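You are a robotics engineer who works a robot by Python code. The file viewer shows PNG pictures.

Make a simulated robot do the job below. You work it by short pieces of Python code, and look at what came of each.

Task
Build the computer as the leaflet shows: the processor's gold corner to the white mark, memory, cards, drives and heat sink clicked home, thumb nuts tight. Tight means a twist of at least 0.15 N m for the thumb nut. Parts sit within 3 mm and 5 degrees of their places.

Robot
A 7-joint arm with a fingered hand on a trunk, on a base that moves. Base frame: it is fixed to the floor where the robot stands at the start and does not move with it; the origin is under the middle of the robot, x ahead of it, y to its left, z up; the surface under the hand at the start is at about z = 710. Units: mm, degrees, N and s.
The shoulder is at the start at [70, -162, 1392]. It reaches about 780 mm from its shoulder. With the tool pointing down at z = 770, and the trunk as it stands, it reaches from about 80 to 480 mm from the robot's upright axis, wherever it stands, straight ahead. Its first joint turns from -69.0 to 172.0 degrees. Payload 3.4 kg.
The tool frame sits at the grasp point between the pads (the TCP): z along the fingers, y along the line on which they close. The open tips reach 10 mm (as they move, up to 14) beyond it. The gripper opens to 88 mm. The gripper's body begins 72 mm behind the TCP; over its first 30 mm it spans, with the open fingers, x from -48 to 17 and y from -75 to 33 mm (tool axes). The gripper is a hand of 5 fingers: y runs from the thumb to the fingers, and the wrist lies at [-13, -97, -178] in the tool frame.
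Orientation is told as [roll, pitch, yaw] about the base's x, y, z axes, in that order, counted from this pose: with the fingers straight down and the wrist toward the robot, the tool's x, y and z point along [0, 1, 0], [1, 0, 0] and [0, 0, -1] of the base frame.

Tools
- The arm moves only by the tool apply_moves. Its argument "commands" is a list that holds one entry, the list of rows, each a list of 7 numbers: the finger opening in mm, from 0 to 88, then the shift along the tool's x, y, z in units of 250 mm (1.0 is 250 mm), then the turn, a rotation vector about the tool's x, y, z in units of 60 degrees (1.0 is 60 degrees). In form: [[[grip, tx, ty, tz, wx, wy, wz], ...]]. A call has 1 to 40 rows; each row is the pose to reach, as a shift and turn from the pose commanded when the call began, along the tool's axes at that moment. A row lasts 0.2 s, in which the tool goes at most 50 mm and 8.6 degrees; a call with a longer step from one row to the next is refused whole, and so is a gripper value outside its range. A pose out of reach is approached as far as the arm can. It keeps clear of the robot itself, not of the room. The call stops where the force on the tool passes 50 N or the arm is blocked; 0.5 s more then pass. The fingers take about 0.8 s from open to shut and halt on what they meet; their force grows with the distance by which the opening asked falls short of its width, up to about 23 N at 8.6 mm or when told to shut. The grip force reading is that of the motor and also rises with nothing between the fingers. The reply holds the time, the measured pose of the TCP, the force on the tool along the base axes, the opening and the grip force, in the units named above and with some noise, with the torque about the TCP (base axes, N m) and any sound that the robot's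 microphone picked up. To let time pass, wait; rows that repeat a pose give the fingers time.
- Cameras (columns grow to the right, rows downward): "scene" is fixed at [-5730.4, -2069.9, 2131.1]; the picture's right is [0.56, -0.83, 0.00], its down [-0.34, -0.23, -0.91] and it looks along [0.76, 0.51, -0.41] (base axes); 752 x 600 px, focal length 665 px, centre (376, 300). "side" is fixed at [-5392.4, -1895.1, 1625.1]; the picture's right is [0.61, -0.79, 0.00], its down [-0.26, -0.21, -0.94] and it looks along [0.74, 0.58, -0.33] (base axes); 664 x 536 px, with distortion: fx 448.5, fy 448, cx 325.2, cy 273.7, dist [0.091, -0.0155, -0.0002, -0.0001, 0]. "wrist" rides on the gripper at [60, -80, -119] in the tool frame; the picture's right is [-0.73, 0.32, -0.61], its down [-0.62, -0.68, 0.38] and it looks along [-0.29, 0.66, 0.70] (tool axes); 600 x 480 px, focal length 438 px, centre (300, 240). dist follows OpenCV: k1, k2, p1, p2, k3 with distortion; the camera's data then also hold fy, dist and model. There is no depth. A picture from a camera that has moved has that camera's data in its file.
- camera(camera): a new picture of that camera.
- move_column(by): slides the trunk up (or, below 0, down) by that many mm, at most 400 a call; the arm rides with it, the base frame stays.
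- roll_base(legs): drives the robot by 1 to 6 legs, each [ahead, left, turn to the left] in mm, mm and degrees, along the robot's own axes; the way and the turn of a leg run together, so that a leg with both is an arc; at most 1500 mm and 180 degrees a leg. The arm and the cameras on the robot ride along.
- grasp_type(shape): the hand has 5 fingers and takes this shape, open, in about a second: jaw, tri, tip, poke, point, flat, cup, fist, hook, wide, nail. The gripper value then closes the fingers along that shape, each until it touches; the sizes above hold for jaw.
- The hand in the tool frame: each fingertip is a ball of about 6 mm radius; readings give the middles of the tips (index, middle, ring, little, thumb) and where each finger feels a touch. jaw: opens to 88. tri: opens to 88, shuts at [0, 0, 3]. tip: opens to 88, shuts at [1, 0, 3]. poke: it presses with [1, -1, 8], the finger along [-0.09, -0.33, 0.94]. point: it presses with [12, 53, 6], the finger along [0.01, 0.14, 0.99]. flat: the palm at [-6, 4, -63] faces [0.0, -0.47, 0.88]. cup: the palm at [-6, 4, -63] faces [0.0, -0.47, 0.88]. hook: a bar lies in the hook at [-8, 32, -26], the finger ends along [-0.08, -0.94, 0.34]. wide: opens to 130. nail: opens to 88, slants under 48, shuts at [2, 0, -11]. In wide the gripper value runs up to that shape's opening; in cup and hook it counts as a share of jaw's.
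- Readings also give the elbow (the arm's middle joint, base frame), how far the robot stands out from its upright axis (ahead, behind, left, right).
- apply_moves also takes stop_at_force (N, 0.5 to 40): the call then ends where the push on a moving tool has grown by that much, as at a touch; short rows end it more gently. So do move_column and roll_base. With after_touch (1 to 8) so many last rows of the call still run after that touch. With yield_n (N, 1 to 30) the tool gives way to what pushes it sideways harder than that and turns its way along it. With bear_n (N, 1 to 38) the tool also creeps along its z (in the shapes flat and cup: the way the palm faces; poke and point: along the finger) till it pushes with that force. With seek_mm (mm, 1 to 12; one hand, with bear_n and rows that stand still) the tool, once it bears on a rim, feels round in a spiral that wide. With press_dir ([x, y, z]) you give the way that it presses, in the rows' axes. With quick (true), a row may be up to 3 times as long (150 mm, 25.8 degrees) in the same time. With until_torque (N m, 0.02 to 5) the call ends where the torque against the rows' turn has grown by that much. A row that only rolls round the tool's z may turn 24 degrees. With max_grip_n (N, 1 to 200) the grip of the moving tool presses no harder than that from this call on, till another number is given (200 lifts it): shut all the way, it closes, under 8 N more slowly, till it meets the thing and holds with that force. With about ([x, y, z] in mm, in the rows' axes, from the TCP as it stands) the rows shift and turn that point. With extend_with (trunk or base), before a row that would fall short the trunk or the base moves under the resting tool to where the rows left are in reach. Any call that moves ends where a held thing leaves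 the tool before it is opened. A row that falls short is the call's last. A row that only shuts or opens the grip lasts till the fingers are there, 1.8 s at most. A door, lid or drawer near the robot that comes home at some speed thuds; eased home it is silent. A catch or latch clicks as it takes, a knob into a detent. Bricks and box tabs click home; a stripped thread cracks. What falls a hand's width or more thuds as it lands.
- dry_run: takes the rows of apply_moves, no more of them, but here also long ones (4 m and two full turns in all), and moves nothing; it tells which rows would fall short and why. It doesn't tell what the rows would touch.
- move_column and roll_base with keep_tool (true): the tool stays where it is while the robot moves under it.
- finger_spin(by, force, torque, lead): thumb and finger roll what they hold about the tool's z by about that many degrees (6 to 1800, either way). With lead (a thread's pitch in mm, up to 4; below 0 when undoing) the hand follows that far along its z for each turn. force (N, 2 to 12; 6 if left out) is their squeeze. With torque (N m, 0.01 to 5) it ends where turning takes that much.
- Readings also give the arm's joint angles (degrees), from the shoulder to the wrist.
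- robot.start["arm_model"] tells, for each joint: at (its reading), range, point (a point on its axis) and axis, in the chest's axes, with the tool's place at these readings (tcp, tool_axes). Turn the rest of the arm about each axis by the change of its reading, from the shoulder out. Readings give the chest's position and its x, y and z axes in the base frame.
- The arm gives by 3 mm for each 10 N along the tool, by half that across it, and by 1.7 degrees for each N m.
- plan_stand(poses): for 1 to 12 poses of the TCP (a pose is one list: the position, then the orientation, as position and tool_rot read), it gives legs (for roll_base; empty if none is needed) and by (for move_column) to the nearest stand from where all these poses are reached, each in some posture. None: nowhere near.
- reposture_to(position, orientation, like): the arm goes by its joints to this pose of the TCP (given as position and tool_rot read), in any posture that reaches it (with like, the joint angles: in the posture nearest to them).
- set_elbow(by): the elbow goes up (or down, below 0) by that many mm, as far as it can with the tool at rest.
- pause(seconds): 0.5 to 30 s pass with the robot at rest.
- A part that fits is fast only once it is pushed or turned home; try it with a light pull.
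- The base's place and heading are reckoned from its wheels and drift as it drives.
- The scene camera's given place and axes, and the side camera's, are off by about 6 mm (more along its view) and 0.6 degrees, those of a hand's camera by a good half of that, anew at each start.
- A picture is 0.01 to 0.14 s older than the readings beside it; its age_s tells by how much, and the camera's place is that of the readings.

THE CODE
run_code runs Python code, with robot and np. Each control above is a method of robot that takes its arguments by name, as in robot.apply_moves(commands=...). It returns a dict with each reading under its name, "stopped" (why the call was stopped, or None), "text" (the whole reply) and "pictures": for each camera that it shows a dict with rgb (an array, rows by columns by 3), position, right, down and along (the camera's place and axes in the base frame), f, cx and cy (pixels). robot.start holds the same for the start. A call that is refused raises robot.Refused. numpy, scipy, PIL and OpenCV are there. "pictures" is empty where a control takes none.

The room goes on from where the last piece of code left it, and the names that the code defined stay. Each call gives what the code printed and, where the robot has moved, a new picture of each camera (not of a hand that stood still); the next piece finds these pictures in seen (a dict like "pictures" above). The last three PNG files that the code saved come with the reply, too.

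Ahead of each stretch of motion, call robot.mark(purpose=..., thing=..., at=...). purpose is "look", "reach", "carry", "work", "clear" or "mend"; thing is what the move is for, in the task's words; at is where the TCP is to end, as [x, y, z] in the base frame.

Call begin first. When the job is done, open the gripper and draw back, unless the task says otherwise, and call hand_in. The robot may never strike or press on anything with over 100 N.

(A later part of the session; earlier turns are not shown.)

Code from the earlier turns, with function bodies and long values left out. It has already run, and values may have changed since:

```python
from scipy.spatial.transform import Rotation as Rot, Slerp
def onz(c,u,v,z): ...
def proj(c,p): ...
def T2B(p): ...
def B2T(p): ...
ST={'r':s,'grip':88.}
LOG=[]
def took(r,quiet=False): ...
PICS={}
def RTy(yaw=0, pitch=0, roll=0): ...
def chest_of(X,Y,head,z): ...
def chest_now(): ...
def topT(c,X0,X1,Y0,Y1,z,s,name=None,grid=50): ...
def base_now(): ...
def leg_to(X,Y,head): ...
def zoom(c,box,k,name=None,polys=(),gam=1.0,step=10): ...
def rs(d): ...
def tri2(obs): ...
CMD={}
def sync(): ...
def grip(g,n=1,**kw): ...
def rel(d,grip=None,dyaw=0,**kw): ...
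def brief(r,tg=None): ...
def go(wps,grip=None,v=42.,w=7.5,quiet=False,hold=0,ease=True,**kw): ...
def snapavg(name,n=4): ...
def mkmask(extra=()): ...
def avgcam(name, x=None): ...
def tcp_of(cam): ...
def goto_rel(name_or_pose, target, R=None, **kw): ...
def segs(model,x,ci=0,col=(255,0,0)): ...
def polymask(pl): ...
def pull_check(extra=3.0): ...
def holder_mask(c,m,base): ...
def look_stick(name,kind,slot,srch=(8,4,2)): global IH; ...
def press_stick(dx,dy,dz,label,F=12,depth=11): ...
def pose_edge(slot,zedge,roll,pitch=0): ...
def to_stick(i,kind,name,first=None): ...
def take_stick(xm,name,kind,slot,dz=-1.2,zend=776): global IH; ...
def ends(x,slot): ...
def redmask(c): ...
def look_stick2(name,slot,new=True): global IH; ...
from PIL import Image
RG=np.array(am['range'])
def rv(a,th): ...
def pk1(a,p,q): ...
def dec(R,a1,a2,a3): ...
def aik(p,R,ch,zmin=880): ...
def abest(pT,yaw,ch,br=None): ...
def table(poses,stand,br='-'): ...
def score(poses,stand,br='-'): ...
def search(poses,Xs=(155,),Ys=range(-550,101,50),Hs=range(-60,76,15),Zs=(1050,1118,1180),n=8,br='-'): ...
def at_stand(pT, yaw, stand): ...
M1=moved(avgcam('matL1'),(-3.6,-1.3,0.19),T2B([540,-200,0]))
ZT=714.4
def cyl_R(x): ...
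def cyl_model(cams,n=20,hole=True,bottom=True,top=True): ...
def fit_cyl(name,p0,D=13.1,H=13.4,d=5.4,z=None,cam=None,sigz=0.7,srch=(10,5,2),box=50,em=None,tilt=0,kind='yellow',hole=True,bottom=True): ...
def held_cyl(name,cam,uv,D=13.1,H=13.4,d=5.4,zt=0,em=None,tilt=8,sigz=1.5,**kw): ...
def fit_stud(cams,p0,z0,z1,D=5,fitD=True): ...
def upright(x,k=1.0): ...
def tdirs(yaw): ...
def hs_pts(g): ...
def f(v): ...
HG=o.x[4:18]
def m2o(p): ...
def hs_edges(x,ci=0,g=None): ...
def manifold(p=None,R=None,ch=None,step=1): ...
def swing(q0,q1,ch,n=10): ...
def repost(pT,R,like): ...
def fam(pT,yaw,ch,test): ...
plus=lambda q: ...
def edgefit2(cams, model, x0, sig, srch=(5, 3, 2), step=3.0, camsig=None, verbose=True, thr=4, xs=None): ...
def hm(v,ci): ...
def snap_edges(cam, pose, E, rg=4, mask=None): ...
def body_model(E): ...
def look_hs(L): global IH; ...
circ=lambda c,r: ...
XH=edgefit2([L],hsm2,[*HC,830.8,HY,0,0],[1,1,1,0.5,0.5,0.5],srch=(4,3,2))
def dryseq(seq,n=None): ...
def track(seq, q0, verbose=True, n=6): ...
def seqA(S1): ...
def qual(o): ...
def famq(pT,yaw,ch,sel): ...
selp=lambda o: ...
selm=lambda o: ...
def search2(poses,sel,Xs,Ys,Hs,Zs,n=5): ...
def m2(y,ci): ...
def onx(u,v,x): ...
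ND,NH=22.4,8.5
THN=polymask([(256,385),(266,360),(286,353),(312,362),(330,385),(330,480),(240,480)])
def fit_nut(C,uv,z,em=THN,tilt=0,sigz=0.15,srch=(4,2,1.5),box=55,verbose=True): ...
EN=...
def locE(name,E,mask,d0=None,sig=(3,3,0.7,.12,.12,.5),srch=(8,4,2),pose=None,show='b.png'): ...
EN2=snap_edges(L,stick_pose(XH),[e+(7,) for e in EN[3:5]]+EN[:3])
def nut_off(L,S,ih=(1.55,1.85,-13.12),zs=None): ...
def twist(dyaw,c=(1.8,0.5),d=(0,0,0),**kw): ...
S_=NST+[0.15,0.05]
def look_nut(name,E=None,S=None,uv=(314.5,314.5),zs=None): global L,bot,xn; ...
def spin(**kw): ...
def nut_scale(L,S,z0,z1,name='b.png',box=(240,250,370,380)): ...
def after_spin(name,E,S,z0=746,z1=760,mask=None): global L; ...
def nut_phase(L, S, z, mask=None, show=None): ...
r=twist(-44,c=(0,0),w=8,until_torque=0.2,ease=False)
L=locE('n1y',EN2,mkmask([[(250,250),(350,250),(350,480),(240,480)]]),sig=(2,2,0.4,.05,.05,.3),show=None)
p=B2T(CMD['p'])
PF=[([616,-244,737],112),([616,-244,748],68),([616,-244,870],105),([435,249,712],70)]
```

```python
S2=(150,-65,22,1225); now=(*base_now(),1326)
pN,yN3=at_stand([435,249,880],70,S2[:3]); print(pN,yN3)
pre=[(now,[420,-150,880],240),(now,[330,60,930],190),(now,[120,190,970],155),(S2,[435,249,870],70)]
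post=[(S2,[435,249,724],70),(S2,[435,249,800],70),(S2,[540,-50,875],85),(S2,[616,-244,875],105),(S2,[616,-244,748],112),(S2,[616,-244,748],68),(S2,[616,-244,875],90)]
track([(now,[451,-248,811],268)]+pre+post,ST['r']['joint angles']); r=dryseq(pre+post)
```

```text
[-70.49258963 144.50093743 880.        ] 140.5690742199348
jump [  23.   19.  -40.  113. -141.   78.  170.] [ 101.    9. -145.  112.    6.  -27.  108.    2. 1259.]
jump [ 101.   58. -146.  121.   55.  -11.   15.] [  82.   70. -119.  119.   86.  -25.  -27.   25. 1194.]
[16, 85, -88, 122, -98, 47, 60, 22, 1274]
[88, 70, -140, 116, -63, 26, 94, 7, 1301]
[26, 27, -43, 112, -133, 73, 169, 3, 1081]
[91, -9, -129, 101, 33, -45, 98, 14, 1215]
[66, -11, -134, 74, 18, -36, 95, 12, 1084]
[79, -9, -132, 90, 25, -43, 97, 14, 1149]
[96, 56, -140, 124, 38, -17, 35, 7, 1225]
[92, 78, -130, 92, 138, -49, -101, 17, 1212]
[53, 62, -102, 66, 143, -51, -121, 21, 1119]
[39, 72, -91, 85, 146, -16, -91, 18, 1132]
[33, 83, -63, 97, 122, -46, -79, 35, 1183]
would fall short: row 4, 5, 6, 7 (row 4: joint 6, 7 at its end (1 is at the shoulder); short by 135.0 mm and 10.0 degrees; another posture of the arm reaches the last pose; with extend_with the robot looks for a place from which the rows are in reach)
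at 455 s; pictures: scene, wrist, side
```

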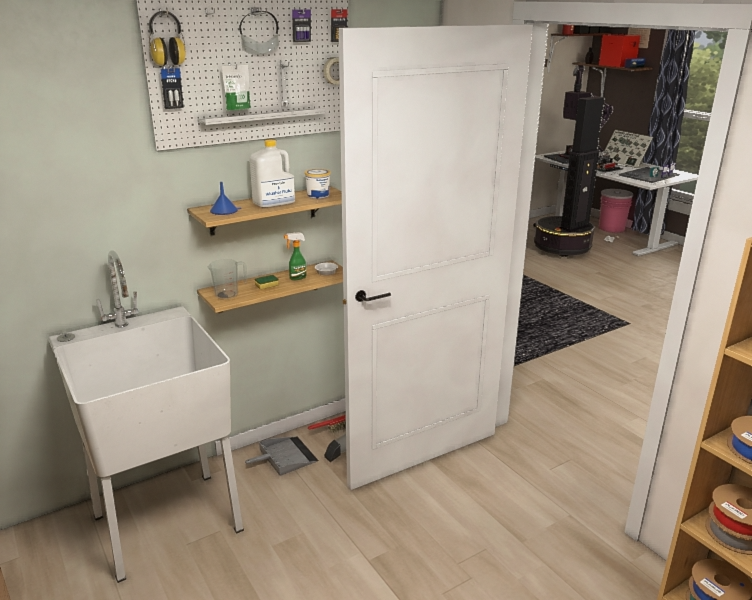

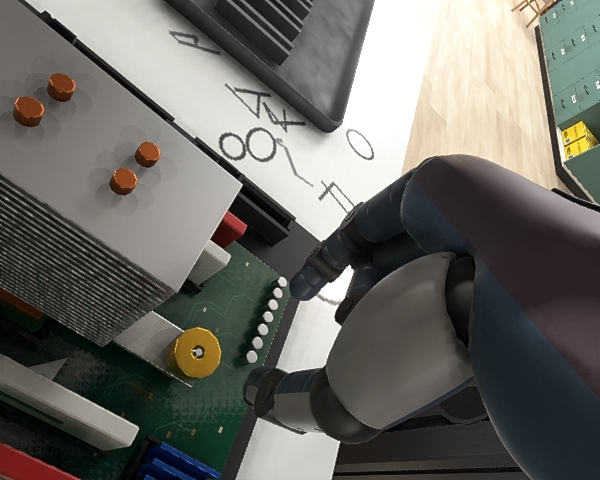

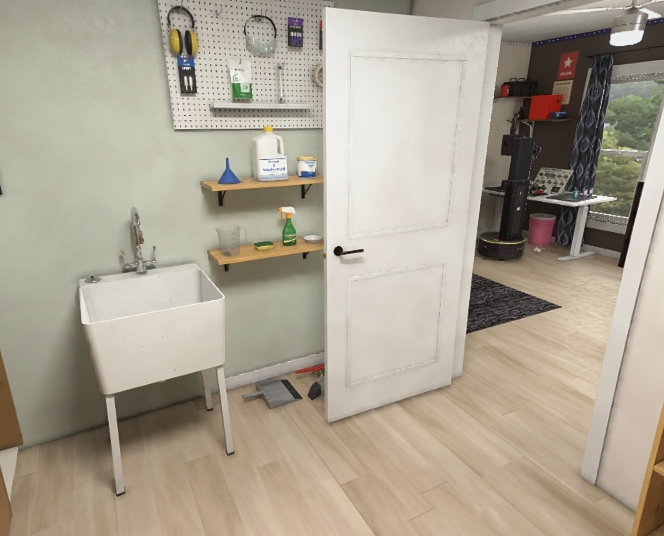

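```python
names='T2B B2T RT RM RPY RTy tdirs m2o sync took brief go rel twist grip goto_rel bring pull_check press_stick spin repost dry dryseq at_stand leg_to base_now aik abest fam famq table search search2 track manifold swing fk chest_now chest_of snapavg avgcam moved tcp_est tcp_of loc locE mkmask polymask proj ray onz tri2 match_plane zoom topT circ segs chan edgefit2 snap_edges body_model stick_pose inhand predict fitbox cyl_model fit_cyl held_cyl fit_stud fit_nut nut_scale after_spin nut_phase upright'.split()
print(RG); print(HG); print(XH)
print(np.round(np.array(EN),1).tolist()); print(np.round(np.array(EN2),1).tolist())
print(ST['r']['text'])
Image.fromarray(PICS['n1z']['rgb']).save('a.png')
Image.fromarray(PICS['hs7']['rgb']).save('b.png')
Image.fromarray(PICS['matL1']['rgb']).save('c.png')
```

```text
[[ -66.  170.]
 [ -23.  147.]
 [-147.  147.]
 [   2.  144.]
 [-164.  164.]
 [ -81.   81.]
 [-172.  172.]]
[80.         44.2        88.3433567  85.29413987 20.18346545 13.09547027  6.05804175  3.5603316  43.37722803 50.93648411 24.45104389 63.60529235 14.03756356
 60.73819462]
[ 539.4741728  -244.19391568  830.1698571     0.47598296    0.25627537   -0.14517227]
[[[-84.3, 10.1, -88.3], [-55.0, 10.1, -88.3]], [[-84.3, -10.1, -88.3], [-55.0, -10.1, -88.3]], [[-85.3, 9.1, -88.3], [-85.3, -9.1, -88.3]], [[-40.0, 21.1, 0.0], [-40.0, -21.1, 0.0]], [[-39.0, -22.1, 0.0], [0.0, -22.1, 0.0]], [[-39.0, 22.1, 0.0], [0.0, 22.1, 0.0]], [[-15.1, -4.0, 3.6], [-16.0, -6.1, 3.6]], [[-16.0, -6.1, 3.6], [-15.1, -8.1, 3.6]], [[-15.1, -8.1, 3.6], [-13.1, -9.0, 3.6]], [[-13.1, -9.0, 3.6], [-11.0, -8.1, 3.6]], [[-15.1, 8.1, 3.6], [-16.0, 6.1, 3.6]], [[-16.0, 6.1, 3.6], [-15.1, 4.0, 3.6]], [[-15.1, 4.0, 3.6], [-13.1, 3.2, 3.6]], [[-13.1, 3.2, 3.6], [-11.0, 4.0, 3.6]]]
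[[[-39.9, 21.1, -0.0], [-39.8, -21.1, -0.1]], [[-39.0, -22.1, 0.0], [0.0, -22.0, -0.1]], [[-84.3, 10.1, -88.4], [-55.0, 10.2, -88.4]], [[-84.3, -10.3, -88.2], [-55.0, -10.2, -88.2]], [[-85.3, 9.1, -88.3], [-85.2, -9.1, -88.4]]]
time_s: 454.6
position: [314.7, -407.6, 811.5]
tool_rot: [-0.1, 0.1, -115.8]
wrist_force: [0.0, -0.9, -1.0]
wrist_torque: [0.06, -0.01, -0.01]
width: 32.7
finger_force: 0.1
shape: tip
fingertips: [[0.2, 21.2, 2.2], [-7.8, -3.8, -39.0], [-21.0, -6.0, -46.6], [-29.9, -7.1, -52.3], [0.2, -22.9, 2.1]]
joint angles: [-6.6, 73.6, -82.8, 112.0, -127.9, 50.1, 54.1]
elbow: [470.1, -367.8, 1210.3]
joints allow a turn about the tool's z of: [50.0, -50.0]
trunk travel left (down, up): [-813.0, 127.0]
robot x, y, heading: [28.9, -261.9, 69.1]
stands out: [261.0, 261.0, 261.0, 518.0]
chest position: [32.7, -268.3, 1326.2]
chest axes: [[0.3563, 0.9344, 0.0006], [-0.9344, 0.3563, 0.0022], [0.0018, -0.0014, 1.0]]
at 455 s; pictures: a.png, b.png, c.png
```

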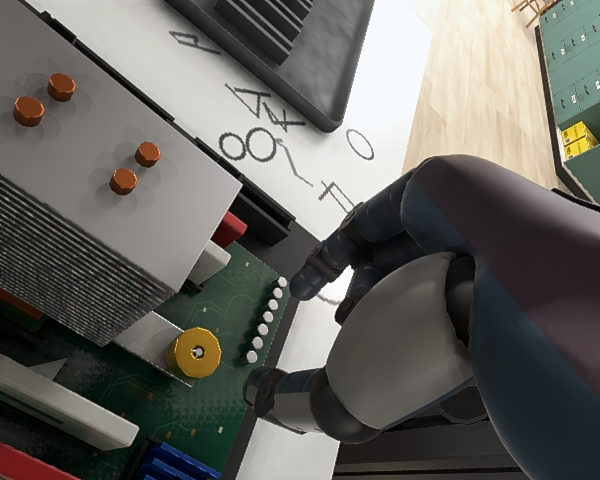

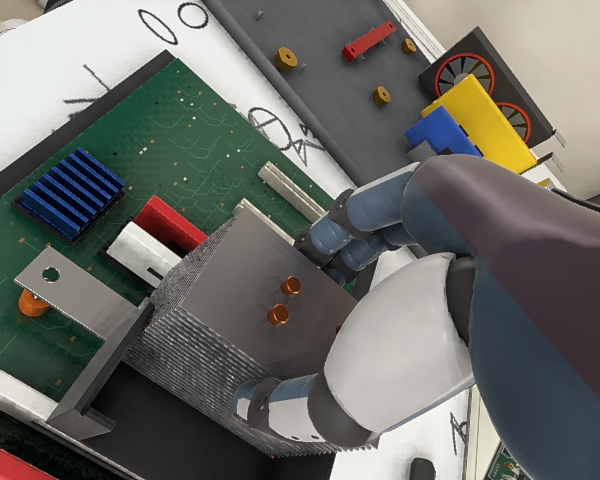

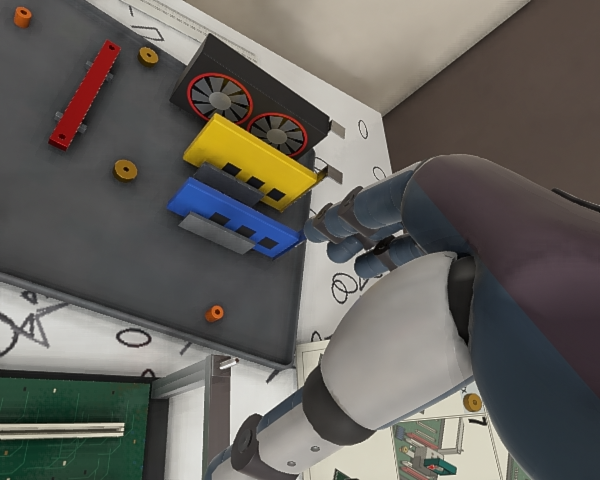

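```python
a=topT(M1,380,700,40,400,724,2.2)
b=topT(PICS['hs7']['loc'] if 'loc' in PICS['hs7'] else avgcam('hs7'),380,700,40,400,724,2.2)
Image.fromarray(np.hstack([a,b])).save('a.png')
print([k for k in PICS if k.startswith('n1')])
Image.fromarray(np.vstack([np.hstack([PICS[k]['rgb'] for k in ks]) for ks in (['n1a','n1b','n1c'],['n1d','n1e','n1f'])])).save('b.png')
for k in ['n1a','n1b','n1c','n1d','n1e','n1f']: print(k,B2T(PICS[k]['tcp']).round(1),np.round(PICS[k]['rot'],1),PICS[k]['tips'][[0,4]].round(1).tolist())
print(base_now(),ZT,ND,NH)
S2=(150,-65,22)
q0=track([((*base_now(),1326),[451,-248.6,811.5],268),((*base_now(),1326),[425,-248.6,900],268)],ST['r']['joint angles'])
ch=chest_of(*S2,1326)
for z in (880,900,920):
  for yw in (60,70,80,90,100): print(z,yw,famq([435,249.5,z],yw,ch,selm))
```

```text
['n1a', 'n1b', 'n1c', 'n1d', 'n1e', 'n1f', 'n1g', 'n1h', 'n1i', 'n1j', 'n1k', 'n1l', 'n1m', 'n1n', 'n1o', 'n1p', 'n1q', 'n1r', 'n1s', 'n1t', 'n1u', 'n1v', 'n1w', 'n1x', 'n1y', 'n1z']
n1a [446.5 211.1 969. ] [  0.5  -0.1 123.2] [[0.3, 48.6, 2.3], [-0.2, -49.9, 1.2]]
n1b [475.3  75.6 749.9] [  0.1   0.3 111.4] [[0.7, 23.1, -10.1], [0.7, -23.2, -10.6]]
n1c [475.8  76.3 725.2] [ -0.2  -0.3 126.6] [[0.7, 23.1, -10.1], [0.7, -23.2, -10.6]]
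n1d [475.   73.6 709.8] [  0.    0.2 126.4] [[0.7, 23.1, -10.1], [0.7, -23.2, -10.6]]
n1e [475.3  75.  709. ] [  0.    0.2 126.4] [[2.7, 13.1, -10.7], [2.1, -16.4, -11.9]]
n1f [475.2  72.2 733. ] [  0.    0.3 126.3] [[2.1, 13.7, -11.5], [2.1, -16.4, -11.9]]
(np.float64(130.81198060874146), np.float64(-228.72482534525685), np.float64(92.5690742199348)) 714.4 22.4 8.5
[-28, 84, -62, 134, -134, 58, 64, 10, 1270]
880 60 (np.float64(21.739463148975886), [58, -1, -110, 86, 19, -58, 77, 22, 1153])
880 70 (np.float64(25.834034445781526), [48, 3, -96, 86, 20, -55, 52, 26, 1118])
880 80 (np.float64(27.127085529743937), [47, 4, -92, 85, 27, -50, 35, 27, 1113])
880 90 (np.float64(27.513164074025383), [49, 5, -92, 82, 37, -45, 21, 28, 1121])
880 100 (np.float64(27.22804281119761), [47, 4, -88, 79, 49, -44, 0, 27, 1117])
900 60 (np.float64(20.724534367930772), [64, -2, -114, 90, 23, -59, 83, 21, 1182])
900 70 (np.float64(25.164637507498043), [55, 3, -101, 90, 23, -56, 58, 25, 1143])
900 80 (np.float64(27.77749441324545), [49, 5, -92, 88, 28, -53, 37, 28, 1122])
900 90 (np.float64(28.26494391337377), [51, 5, -92, 86, 38, -47, 23, 28, 1131])
900 100 (np.float64(28.097518009892553), [50, 5, -88, 83, 49, -46, 2, 28, 1126])
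920 60 (np.float64(20.402460024040437), [67, -2, -113, 93, 25, -61, 83, 20, 1196])
920 70 (np.float64(24.74387364317809), [61, 2, -105, 93, 26, -56, 64, 25, 1171])
920 80 (np.float64(27.962342645882842), [55, 5, -97, 92, 31, -53, 43, 28, 1148])
920 90 (np.float64(28.85201883950623), [54, 6, -92, 90, 39, -50, 25, 29, 1141])
920 100 (np.float64(28.79383927862966), [52, 6, -88, 87, 49, -49, 5, 29, 1136])
at 455 s; pictures: a.png, b.png
```

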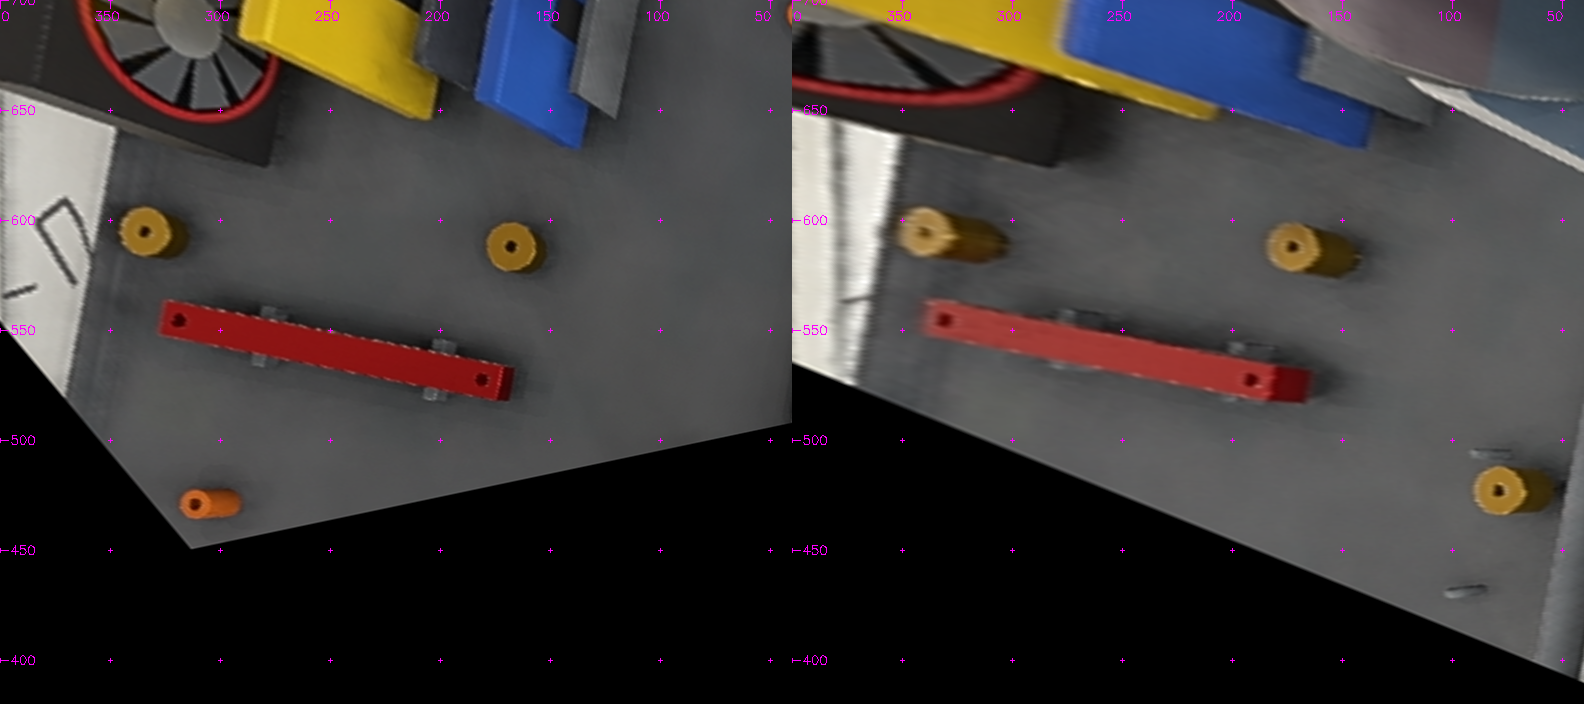

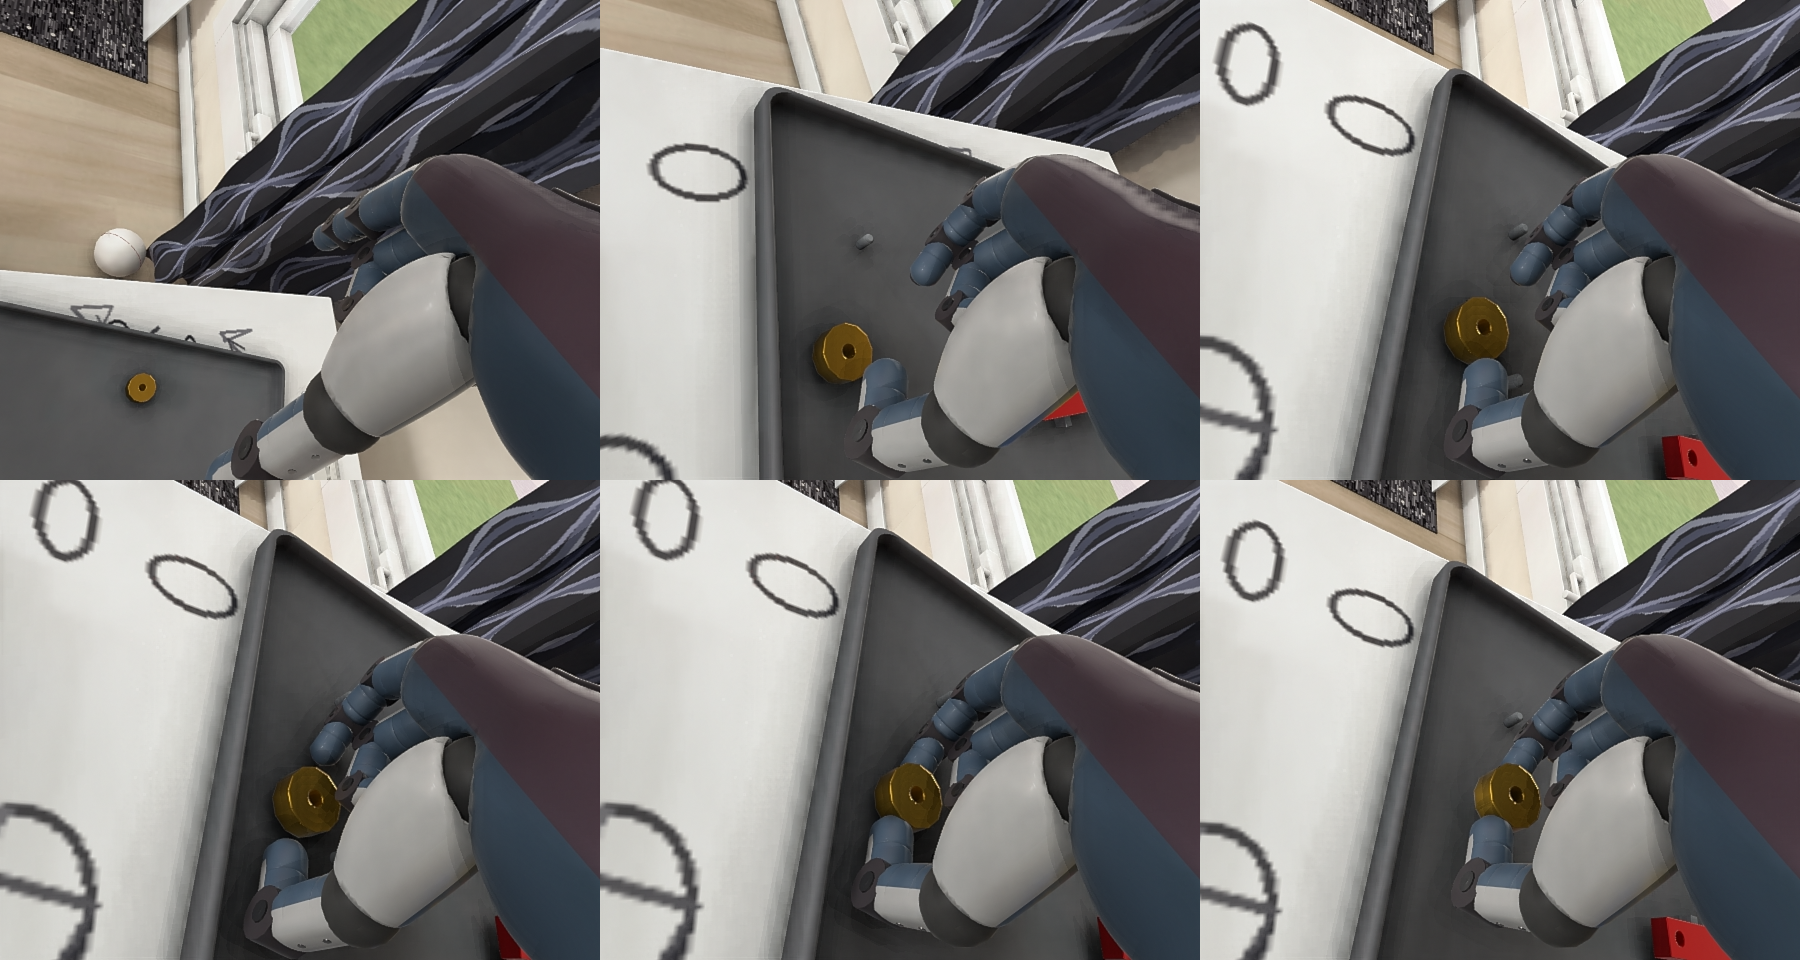

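```python
np.set_printoptions(suppress=True,linewidth=160)
X0,Y0,H0=base_now(); S2=(150,-65,22)
lg=leg_to(*S2); print(lg)
# hand path during the arc
x,y,h=X0,Y0,H0; rel0=Rot.from_euler('z',-H0,degrees=True).apply(B2T(ST['r']['position'])-[X0,Y0,0])
for i in range(20):
    hm=np.radians(h+lg[2]/40); x+=(np.cos(hm)*lg[0]-np.sin(hm)*lg[1])/20; y+=(np.sin(hm)*lg[0]+np.cos(hm)*lg[1])/20; h+=lg[2]/20
    if i%2: print(round(x),round(y),round(h),(Rot.from_euler('z',h,degrees=True).apply(rel0)+[x,y,0]).round())
q0=np.array(ST['r']['joint angles']); ch=chest_of(*S2,1326)
for q1 in ([49,5,-92,88,28,-53,37],[50,5,-88,83,49,-46,2]):
    print(swing(q0,q1,ch).round())
table({'N3':([435,249.5,726],[60,70,80,90,100,110]),'far':([615.6,-243.7,752],[60,70,80,90,100,110,120]),'farup':([615.6,-243.7,875],[60,70,80,90,100,110,120])},(*S2,1225))
```

```text
[157.9168695642687, 77.12725481186291, -70.5690742199348]
123 -213 86 [ 439. -272.  811.]
118 -196 78 [ 424. -293.  812.]
115 -179 71 [ 406. -313.  812.]
113 -161 64 [ 386. -330.  812.]
114 -144 57 [ 364. -345.  812.]
117 -127 50 [ 341. -357.  812.]
123 -110 43 [ 316. -366.  812.]
130 -94 36 [ 290. -372.  812.]
139 -79 29 [ 264. -374.  812.]
150 -65 22 [ 238. -374.  811.]
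[[ 240. -371.  812.  334. -404.  932.    0.]
 [ 243. -268.  793.  326. -349.  897.   11.]
 [ 267. -166.  790.  325. -283.  874.   21.]
 [ 305.  -74.  799.  331. -213.  863.   29.]
 [ 351.    6.  814.  342. -142.  863.   34.]
 [ 396.   71.  831.  356.  -73.  874.   35.]
 [ 434.  125.  846.  369.   -8.  892.   33.]
 [ 460.  169.  858.  378.   50.  916.   28.]
 [ 469.  204.  868.  382.  101.  946.   20.]
 [ 461.  230.  880.  377.  145.  979.   10.]
 [ 439.  246.  896.  365.  180. 1016.    1.]]
[[ 240. -371.  812.  334. -404.  932.    0.]
 [ 244. -268.  794.  329. -349.  895.   12.]
 [ 271. -165.  791.  334. -283.  870.   24.]
 [ 315.  -72.  799.  346. -213.  857.   32.]
 [ 367.    7.  814.  363. -142.  856.   37.]
 [ 417.   71.  829.  382.  -76.  865.   39.]
 [ 458.  124.  841.  398.  -14.  882.   36.]
 [ 482.  167.  852.  409.   41.  906.   30.]
 [ 487.  203.  864.  412.   89.  938.   22.]
 [ 471.  233.  880.  406.  130.  976.   12.]
 [ 438.  253.  904.  393.  162. 1022.    1.]]
  N3 60:22 70:23 80:24 90:24 100:23 110:22
  far 60:54 70:50 80:44 90:37 100:33 110:28 120:23
  farup 60:34 70:38 80:42 90:35 100:32 110:25 120:21
at 455 s; pictures: none, as the robot has not moved
```

```python
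N3=np.array([435,249.5])
robot.mark(purpose='reach',thing='thumb nut',at=T2B([*N3,726]).tolist())
r=robot.roll_base(legs=[leg_to(*S2)]); took(r,True); brief(r); sync(); print(base_now())
if not r['stopped']:
    q0=np.array(ST['r']['joint angles']); ch=chest_now()
    v,q1=famq([*m2o(N3),890],80,ch,selm); print(v,q1)
    sw=swing(q0,q1[:7],ch); print(sw.round())
    if sw[:,2].min()>775 and sw[sw[:,1]<30,0].max()<400:
        repost([*m2o(N3),890],RTy(80),q1[:7]); snapavg('n2a')
```

```text
t=458.0 T=[237.0, -377.8, 811.4] rot=[0.0, 0.1, 194.9] F=[-0.5, -1.2, 0.1] M=[0.04, 0.02, -0.01] w=32.7 ff=0.1 q=[-7, 74, -83, 112, -128, 50, 54]
(np.float64(154.71314576077023), np.float64(-70.84555405109535), np.float64(19.669074219934814))
25.35132801082767 [46, 2, -91, 86, 27, -52, 34, 25, 1111]
[[ 235. -375.  811.  328. -412.  930.   nan]
 [ 240. -271.  791.  320. -355.  894.   12.]
 [ 264. -170.  788.  320. -289.  870.   22.]
 [ 304.  -77.  796.  327. -218.  858.   29.]
 [ 350.    2.  810.  339. -146.  858.   34.]
 [ 395.   67.  826.  353.  -76.  867.   35.]
 [ 433.  121.  840.  366.  -12.  885.   33.]
 [ 457.  166.  852.  375.   47.  909.   28.]
 [ 465.  203.  862.  377.  100.  939.   21.]
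 [ 455.  231.  874.  372.  144.  973.   11.]
 [ 430.  250.  891.  359.  180. 1010.    1.]]
t=462.2 T=[434.4, 246.4, 889.8] rot=[-0.1, -0.1, 80.0] F=[0.4, 0.4, 0.1] M=[-0.01, 0.01, 0.01] w=32.7 ff=0.1 q=[46, 2, -91, 86, 26, -52, 34]
at 462 s; pictures: scene, wrist, side
```

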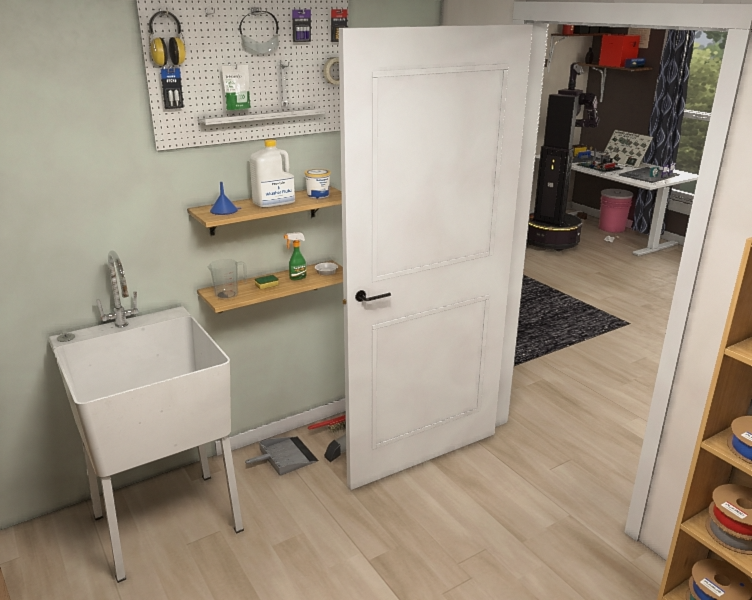

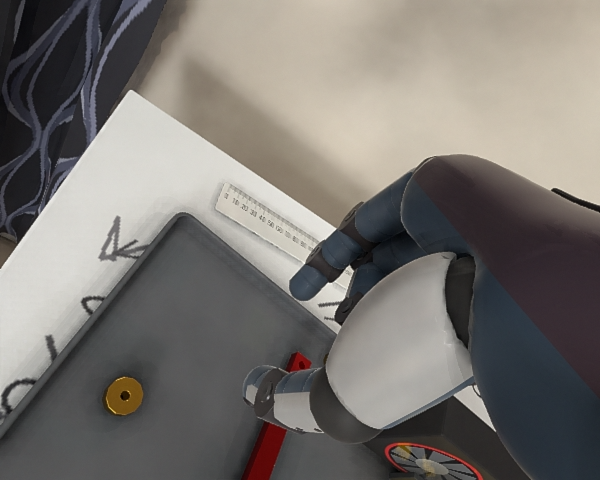

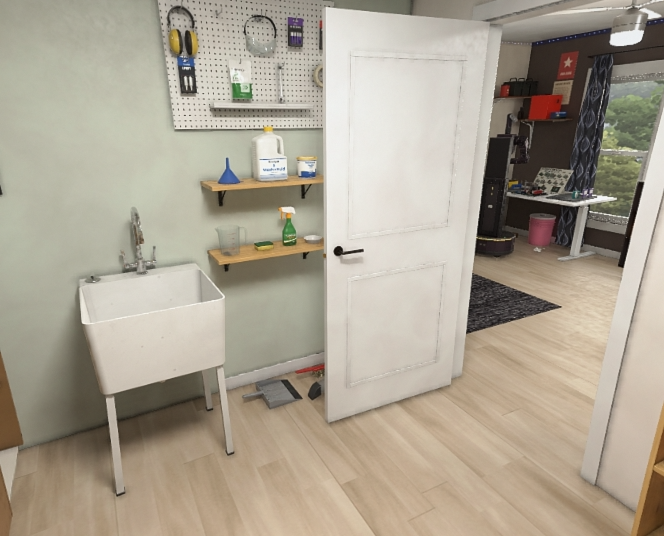

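```python
C=avgcam('n2a'); FULL=np.full((480,600),255,np.uint8)
xa=fit_nut(C,(124.5,396),725.9,em=FULL,box=30)
print(ST['r']['chest position'])
r=robot.move_column(by=-101); took(r,True); brief(r); sync(); snapavg('n2b')
C=avgcam('n2b'); uv=proj(C,T2B(xa[:3])); print(uv)
xb=fit_nut(C,uv,725.9,em=FULL,box=40)
p,e=tri2([(avgcam('n2a'),*proj(avgcam('n2a'),T2B(xa[:3]))),(C,*proj(C,T2B(xb[:3])))]); print(B2T(p),e)
```

```text
edgefit2 [430.47, 245.65, 725.88, 0.0, 0.0, 22.4, 8.5, 5.5] n 99 med 0.49 in 0.95
top in tool [  4.42  -1.54 164.84] axis [-0.1  0.1]
[115.5, -127.4, 1325.6]
t=464.0 T=[433.4, 246.7, 789.8] rot=[-0.1, -0.1, 80.0] F=[-0.4, 0.6, -0.5] M=[-0.0, 0.01, 0.0] w=32.7 ff=0.1 q=[46, 2, -92, 86, 26, -52, 34]
[200.95963948 365.91591137]
edgefit2 [430.27, 246.43, 725.86, 0.0, 0.0, 22.4, 8.5, 5.5] n 98 med 0.5 in 0.85
top in tool [ 3.66 -1.56 64.18] axis [-0.1  0.1]
[429.75705435 245.47772278 727.74650566] [array([-0.17632859, -0.58183472]), array([0.26414858, 0.78099863])]
at 464 s; pictures: scene, wrist, side, a.png
```

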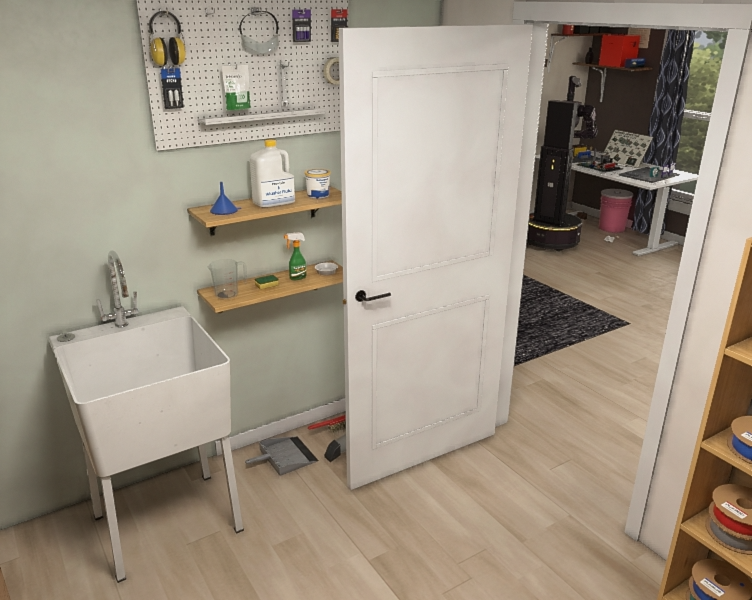

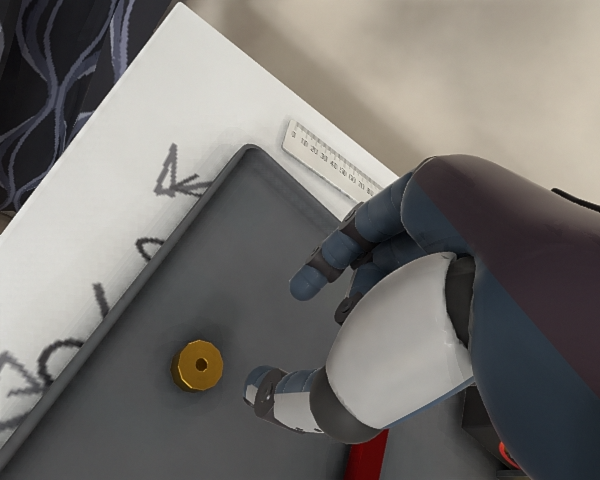

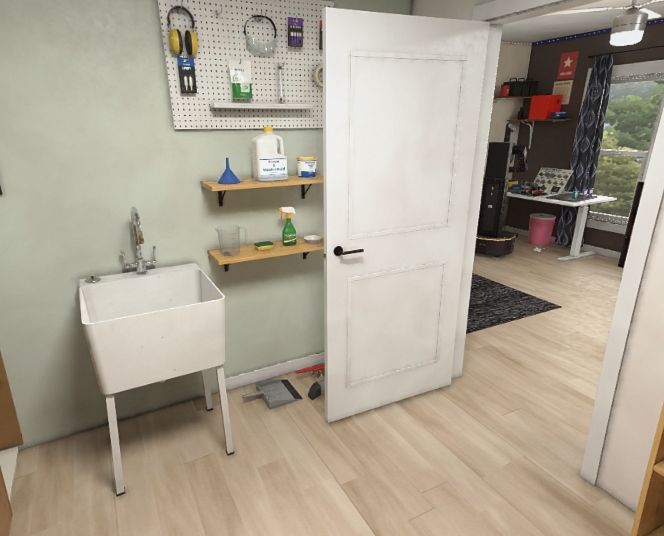

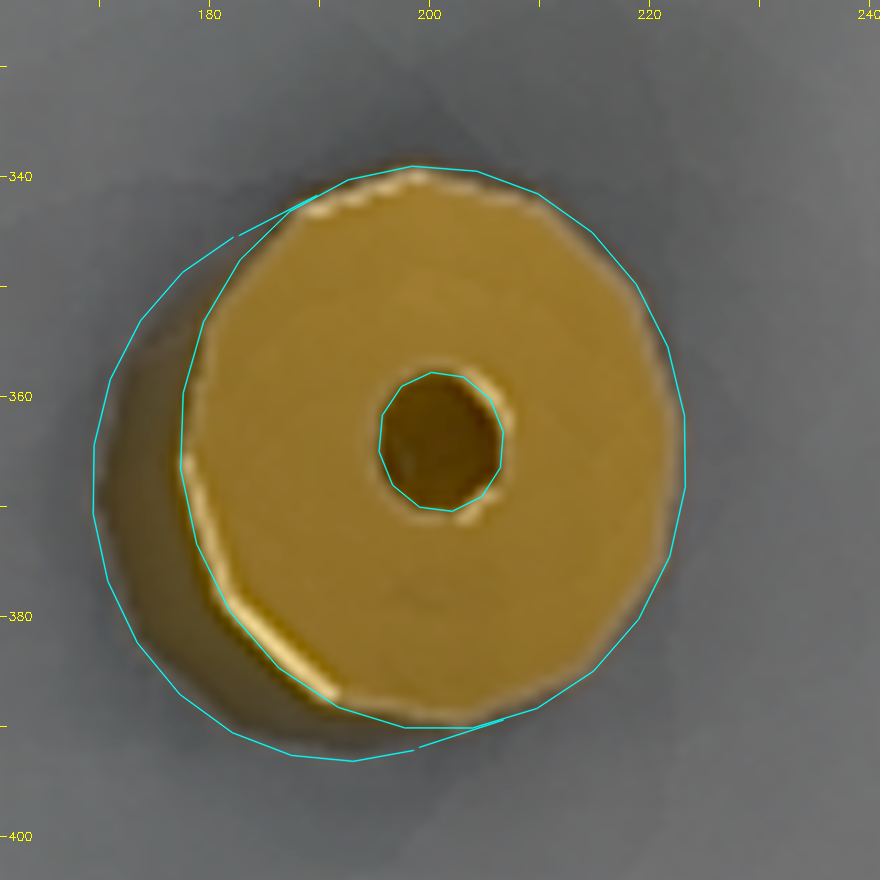

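```python
def gon(x,ci=0,n=12):
    A=np.radians(x[3]+np.arange(n+1)*360/n); P=[np.array([x[0]+x[4]*np.cos(a),x[1]+x[4]*np.sin(a),x[2]]) for a in A]
    out=[(T2B(P[i]*0.9+P[i+1]*0.1),T2B(P[i]*0.1+P[i+1]*0.9)) for i in range(n)]
    r=x[5]/2*1.017; A=np.arange(13)*np.pi/6; P=[T2B([x[0]+r*np.cos(a),x[1]+r*np.sin(a),x[2]]) for a in A]
    return out+[(P[i],P[i+1]) for i in range(12)]
def fit_gon(C,p,z,em=FULL,R0=11.3,sigR=0.6,sigz=0,box=40,name=None):
    C['emask']=em; best=None
    for ph in (0,10,20):
        x=edgefit2([C],gon,[*p[:2],z,ph,R0,5.5],[2,2,sigz,30,sigR,0.5],srch=(3,2,1.5,1.5),step=1.5,verbose=False)
        print('  ',x.round(2))
    u,v=proj(C,T2B(x[:3])).astype(int); im=zoom(C,(u-box,v-box,u+box,v+box),int(300/box),name,gam=0.7,polys=segs(gon,x,col=(0,255,255)))
    return x,im
x,i1=fit_gon(avgcam('n2b'),xb,725.9)
L=PICS['n1z'].get('loc'); print(L is not None)
if L is None: L=locE('n1z',EN2,mkmask(),show=None)
p=B2T(onz(L,198.5,352.5,753.4)); print(p)
x,i2=fit_gon(L,p,753.4)
C=avgcam('n1b'); x,i3=fit_gon(C,B2T(onz(C,248.5,351,725.9)),725.9,em=THN)
Image.fromarray(np.hstack([i1,i2,i3])).save('a.png')
```

```text
[430.14 246.3  725.9   -4.59  11.21   5.42]
   [430.14 246.31 725.9    5.61  11.29   5.43]
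   [430.14 246.3  725.9   25.4   11.21   5.43]
False
edgefit2 [0.0] n 118 med 0.21 in 0.97
[[ 0.16  0.21 -0.07  0.03 -0.01  0.72]]
[ 462.69858977 -244.68141931  753.4       ]
   [ 463.02 -244.94  753.4     1.78   11.21    5.68]
   [ 463.02 -244.94  753.4     1.97   11.22    5.69]
   [ 463.02 -244.95  753.4    31.33   11.22    5.7 ]
   [476.41  72.52 725.9   -7.92  11.2    5.47]
   [476.41  72.52 725.9   21.37  11.19   5.47]
   [476.41  72.52 725.9   22.09  11.2    5.47]
at 464 s; pictures: a.png
```

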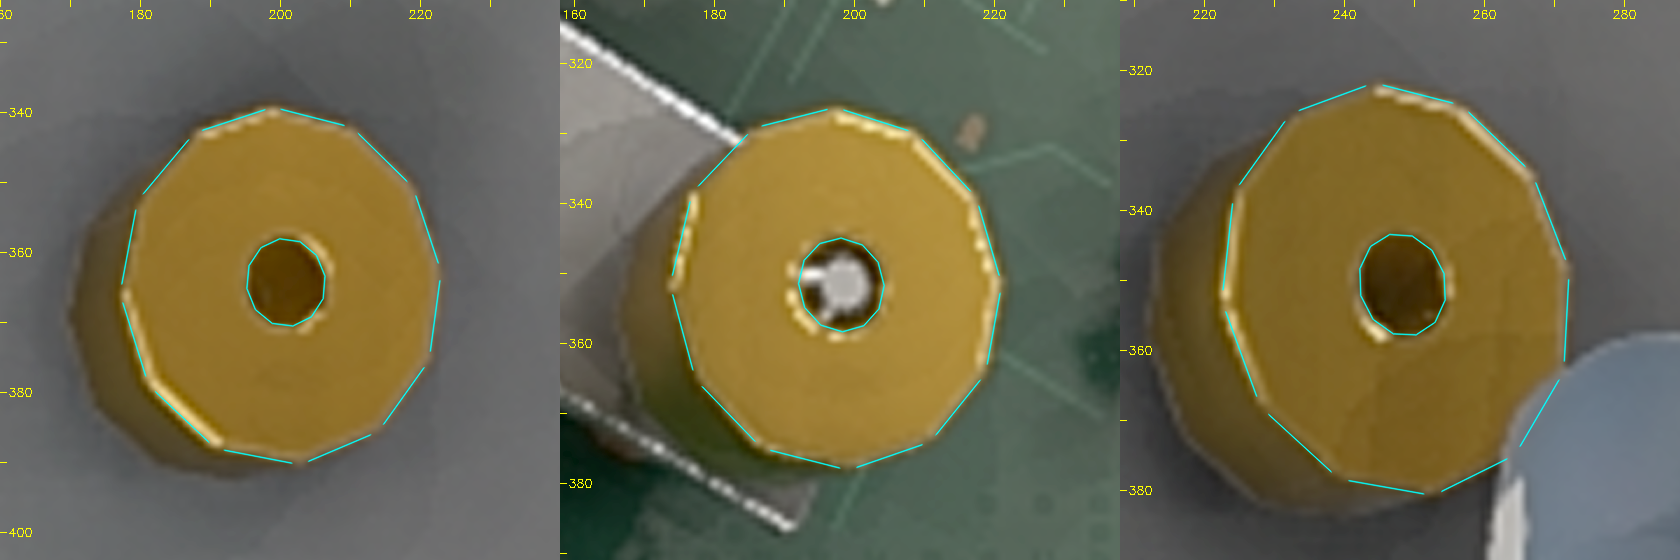

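```python
for l in LOG[-25:]:
    if l.get('shape')=='tip' and l.get('finger_force',0)>3: print(l['time_s'],l['width'],l['finger_force'],np.array(l['fingertips'])[[0,4]].tolist())
N3o=np.array([430.14,246.3])
R=RTy(100.4)
robot.mark(purpose='reach',thing='thumb nut',at=T2B([*N3o,725.5]).tolist())
goto_rel('n2b',[*(N3o-B2T(R@[0.6,0,0])[:2]),741],R=R,v=25,grip=33)
snapavg('n2c'); C=avgcam('n2c')
x,i1=fit_gon(C,N3o,725.9,em=mkmask() if False else FULL,R0=11.21,sigR=0.05,name='a.png',box=60)
pa,Ra=tcp_of(C); print(B2T(pa),Ra.T@(T2B(x[:3])-pa),ST['r']['fingertips'])
```

```text
308.5 37.4 3.4 [[0.2, 24.2, 3.7], [0.1, -26.2, 2.8]]
387.6 18.0 8.0 [[0.8, 13.1, 2.8], [0.0, -15.7, 2.3]]
390.1 16.8 18.0 [[0.8, 11.7, 3.1], [-3.8, -14.4, 2.1]]
390.7 16.8 17.7 [[2.4, 13.1, 2.8], [-2.3, -14.0, 1.1]]
450.3 13.6 23.7 [[0.7, 12.2, 3.2], [0.1, -15.0, 1.5]]
452.1 11.9 22.8 [[1.3, 9.9, 3.0], [-9.4, -15.0, 0.9]]
t=465.2 T=[429.2, 244.5, 739.6] rot=[0.3, 0.1, 100.3] F=[1.3, -0.3, -0.5] M=[0.0, 0.0, 0.0] w=33.9 ff=0.1 q=[51, -2, -102, 69, 53, -32, 3] err=[-0.9, -1.4, -1.1]
   [429.4  244.35 725.9   -5.04  11.21   5.43]
   [429.4  244.35 725.9   24.6   11.21   5.44]
   [429.38 244.37 725.9   -2.66  11.22   5.46]
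[430.1007065  245.46062822 739.57883768] [ 0.83261602 -0.91482261 13.68484298] [[-0.6, 22.4, 2.8], [-7.8, -3.8, -39.0], [-21.0, -6.0, -46.6], [-29.9, -7.1, -52.3], [0.1, -23.6, 2.8]]
at 465 s; pictures: scene, wrist, side, a.png
```

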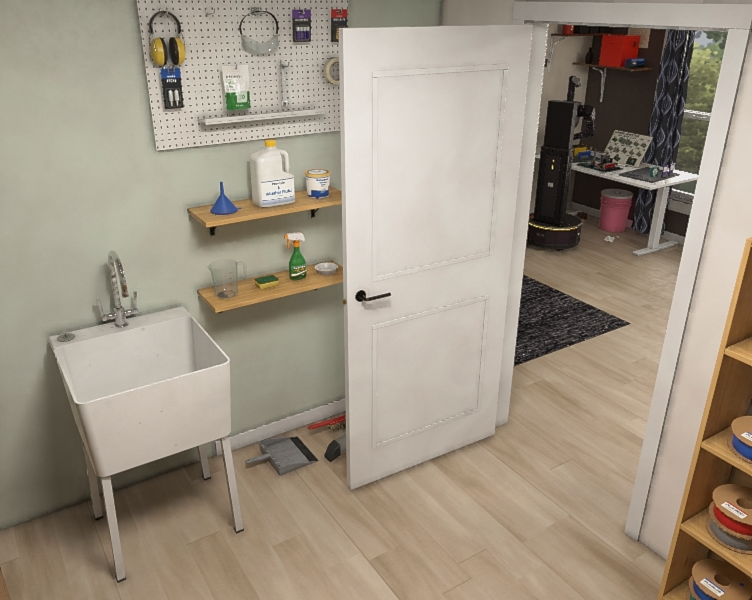

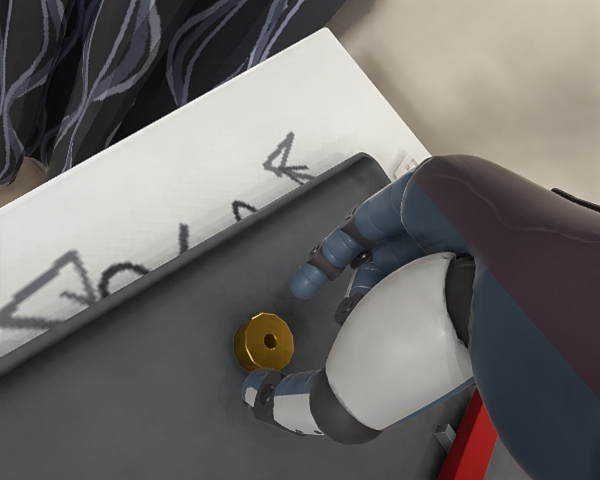

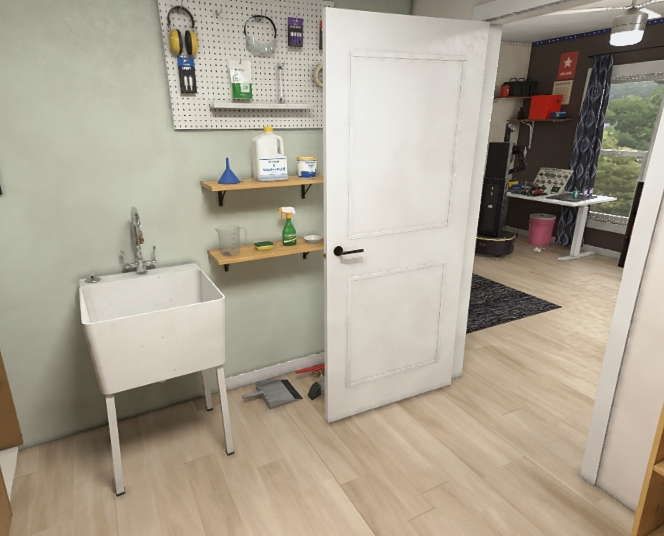

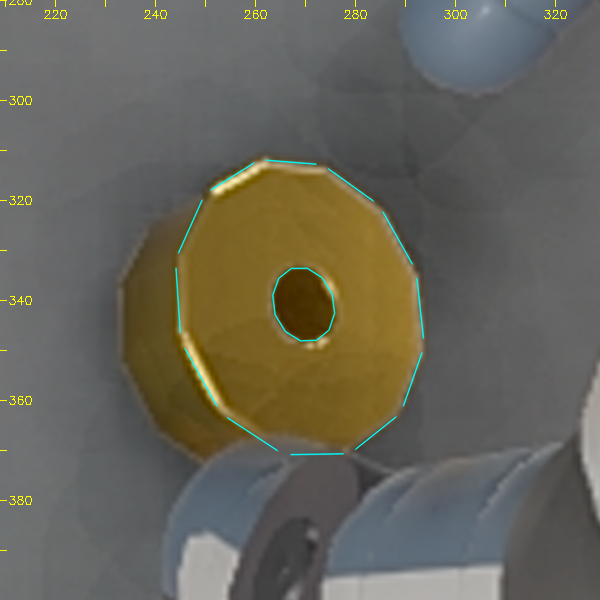

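```python
d=B2T(CMD['R']@[0.4,-0.5,0]); rel([d[0],d[1],-13.9],v=6,stop_at_force=4)
grip(0,n=1,max_grip_n=7); snapavg('n2d')
print(ST['r']['fingertips'])
Image.fromarray(zoom(PICS['n2d'],(220,250,360,390),6,gam=0.7)).save('a.png')
```

```text
t=466.4 T=[429.2, 243.5, 726.7] rot=[0.3, 0.1, 100.3] F=[0.2, 0.6, -0.2] M=[0.01, -0.02, 0.01] w=33.9 ff=0.1 q=[47, -2, -98, 67, 53, -33, -3] err=[-0.6, -1.8, -0.1]
t=467.9 T=[429.3, 243.4, 726.6] rot=[0.3, 0.1, 100.3] F=[-0.6, -0.2, -0.1] M=[-0.01, 0.02, -0.02] w=17.6 ff=7.0 q=[47, -2, -98, 67, 53, -33, -3]
   | mean force: [-0.11, -0.03, 0.36]
   | touch: [[-0.3, 9.7, 2.8], -, -, -, [-0.2, -10.9, 2.2]]
[[0.4, 12.9, 2.6], [-7.5, -2.5, -42.8], [-21.5, -5.0, -50.6], [-29.9, -6.6, -54.7], [0.0, -14.8, 2.2]]
at 468 s; pictures: scene, wrist, side, a.png
```

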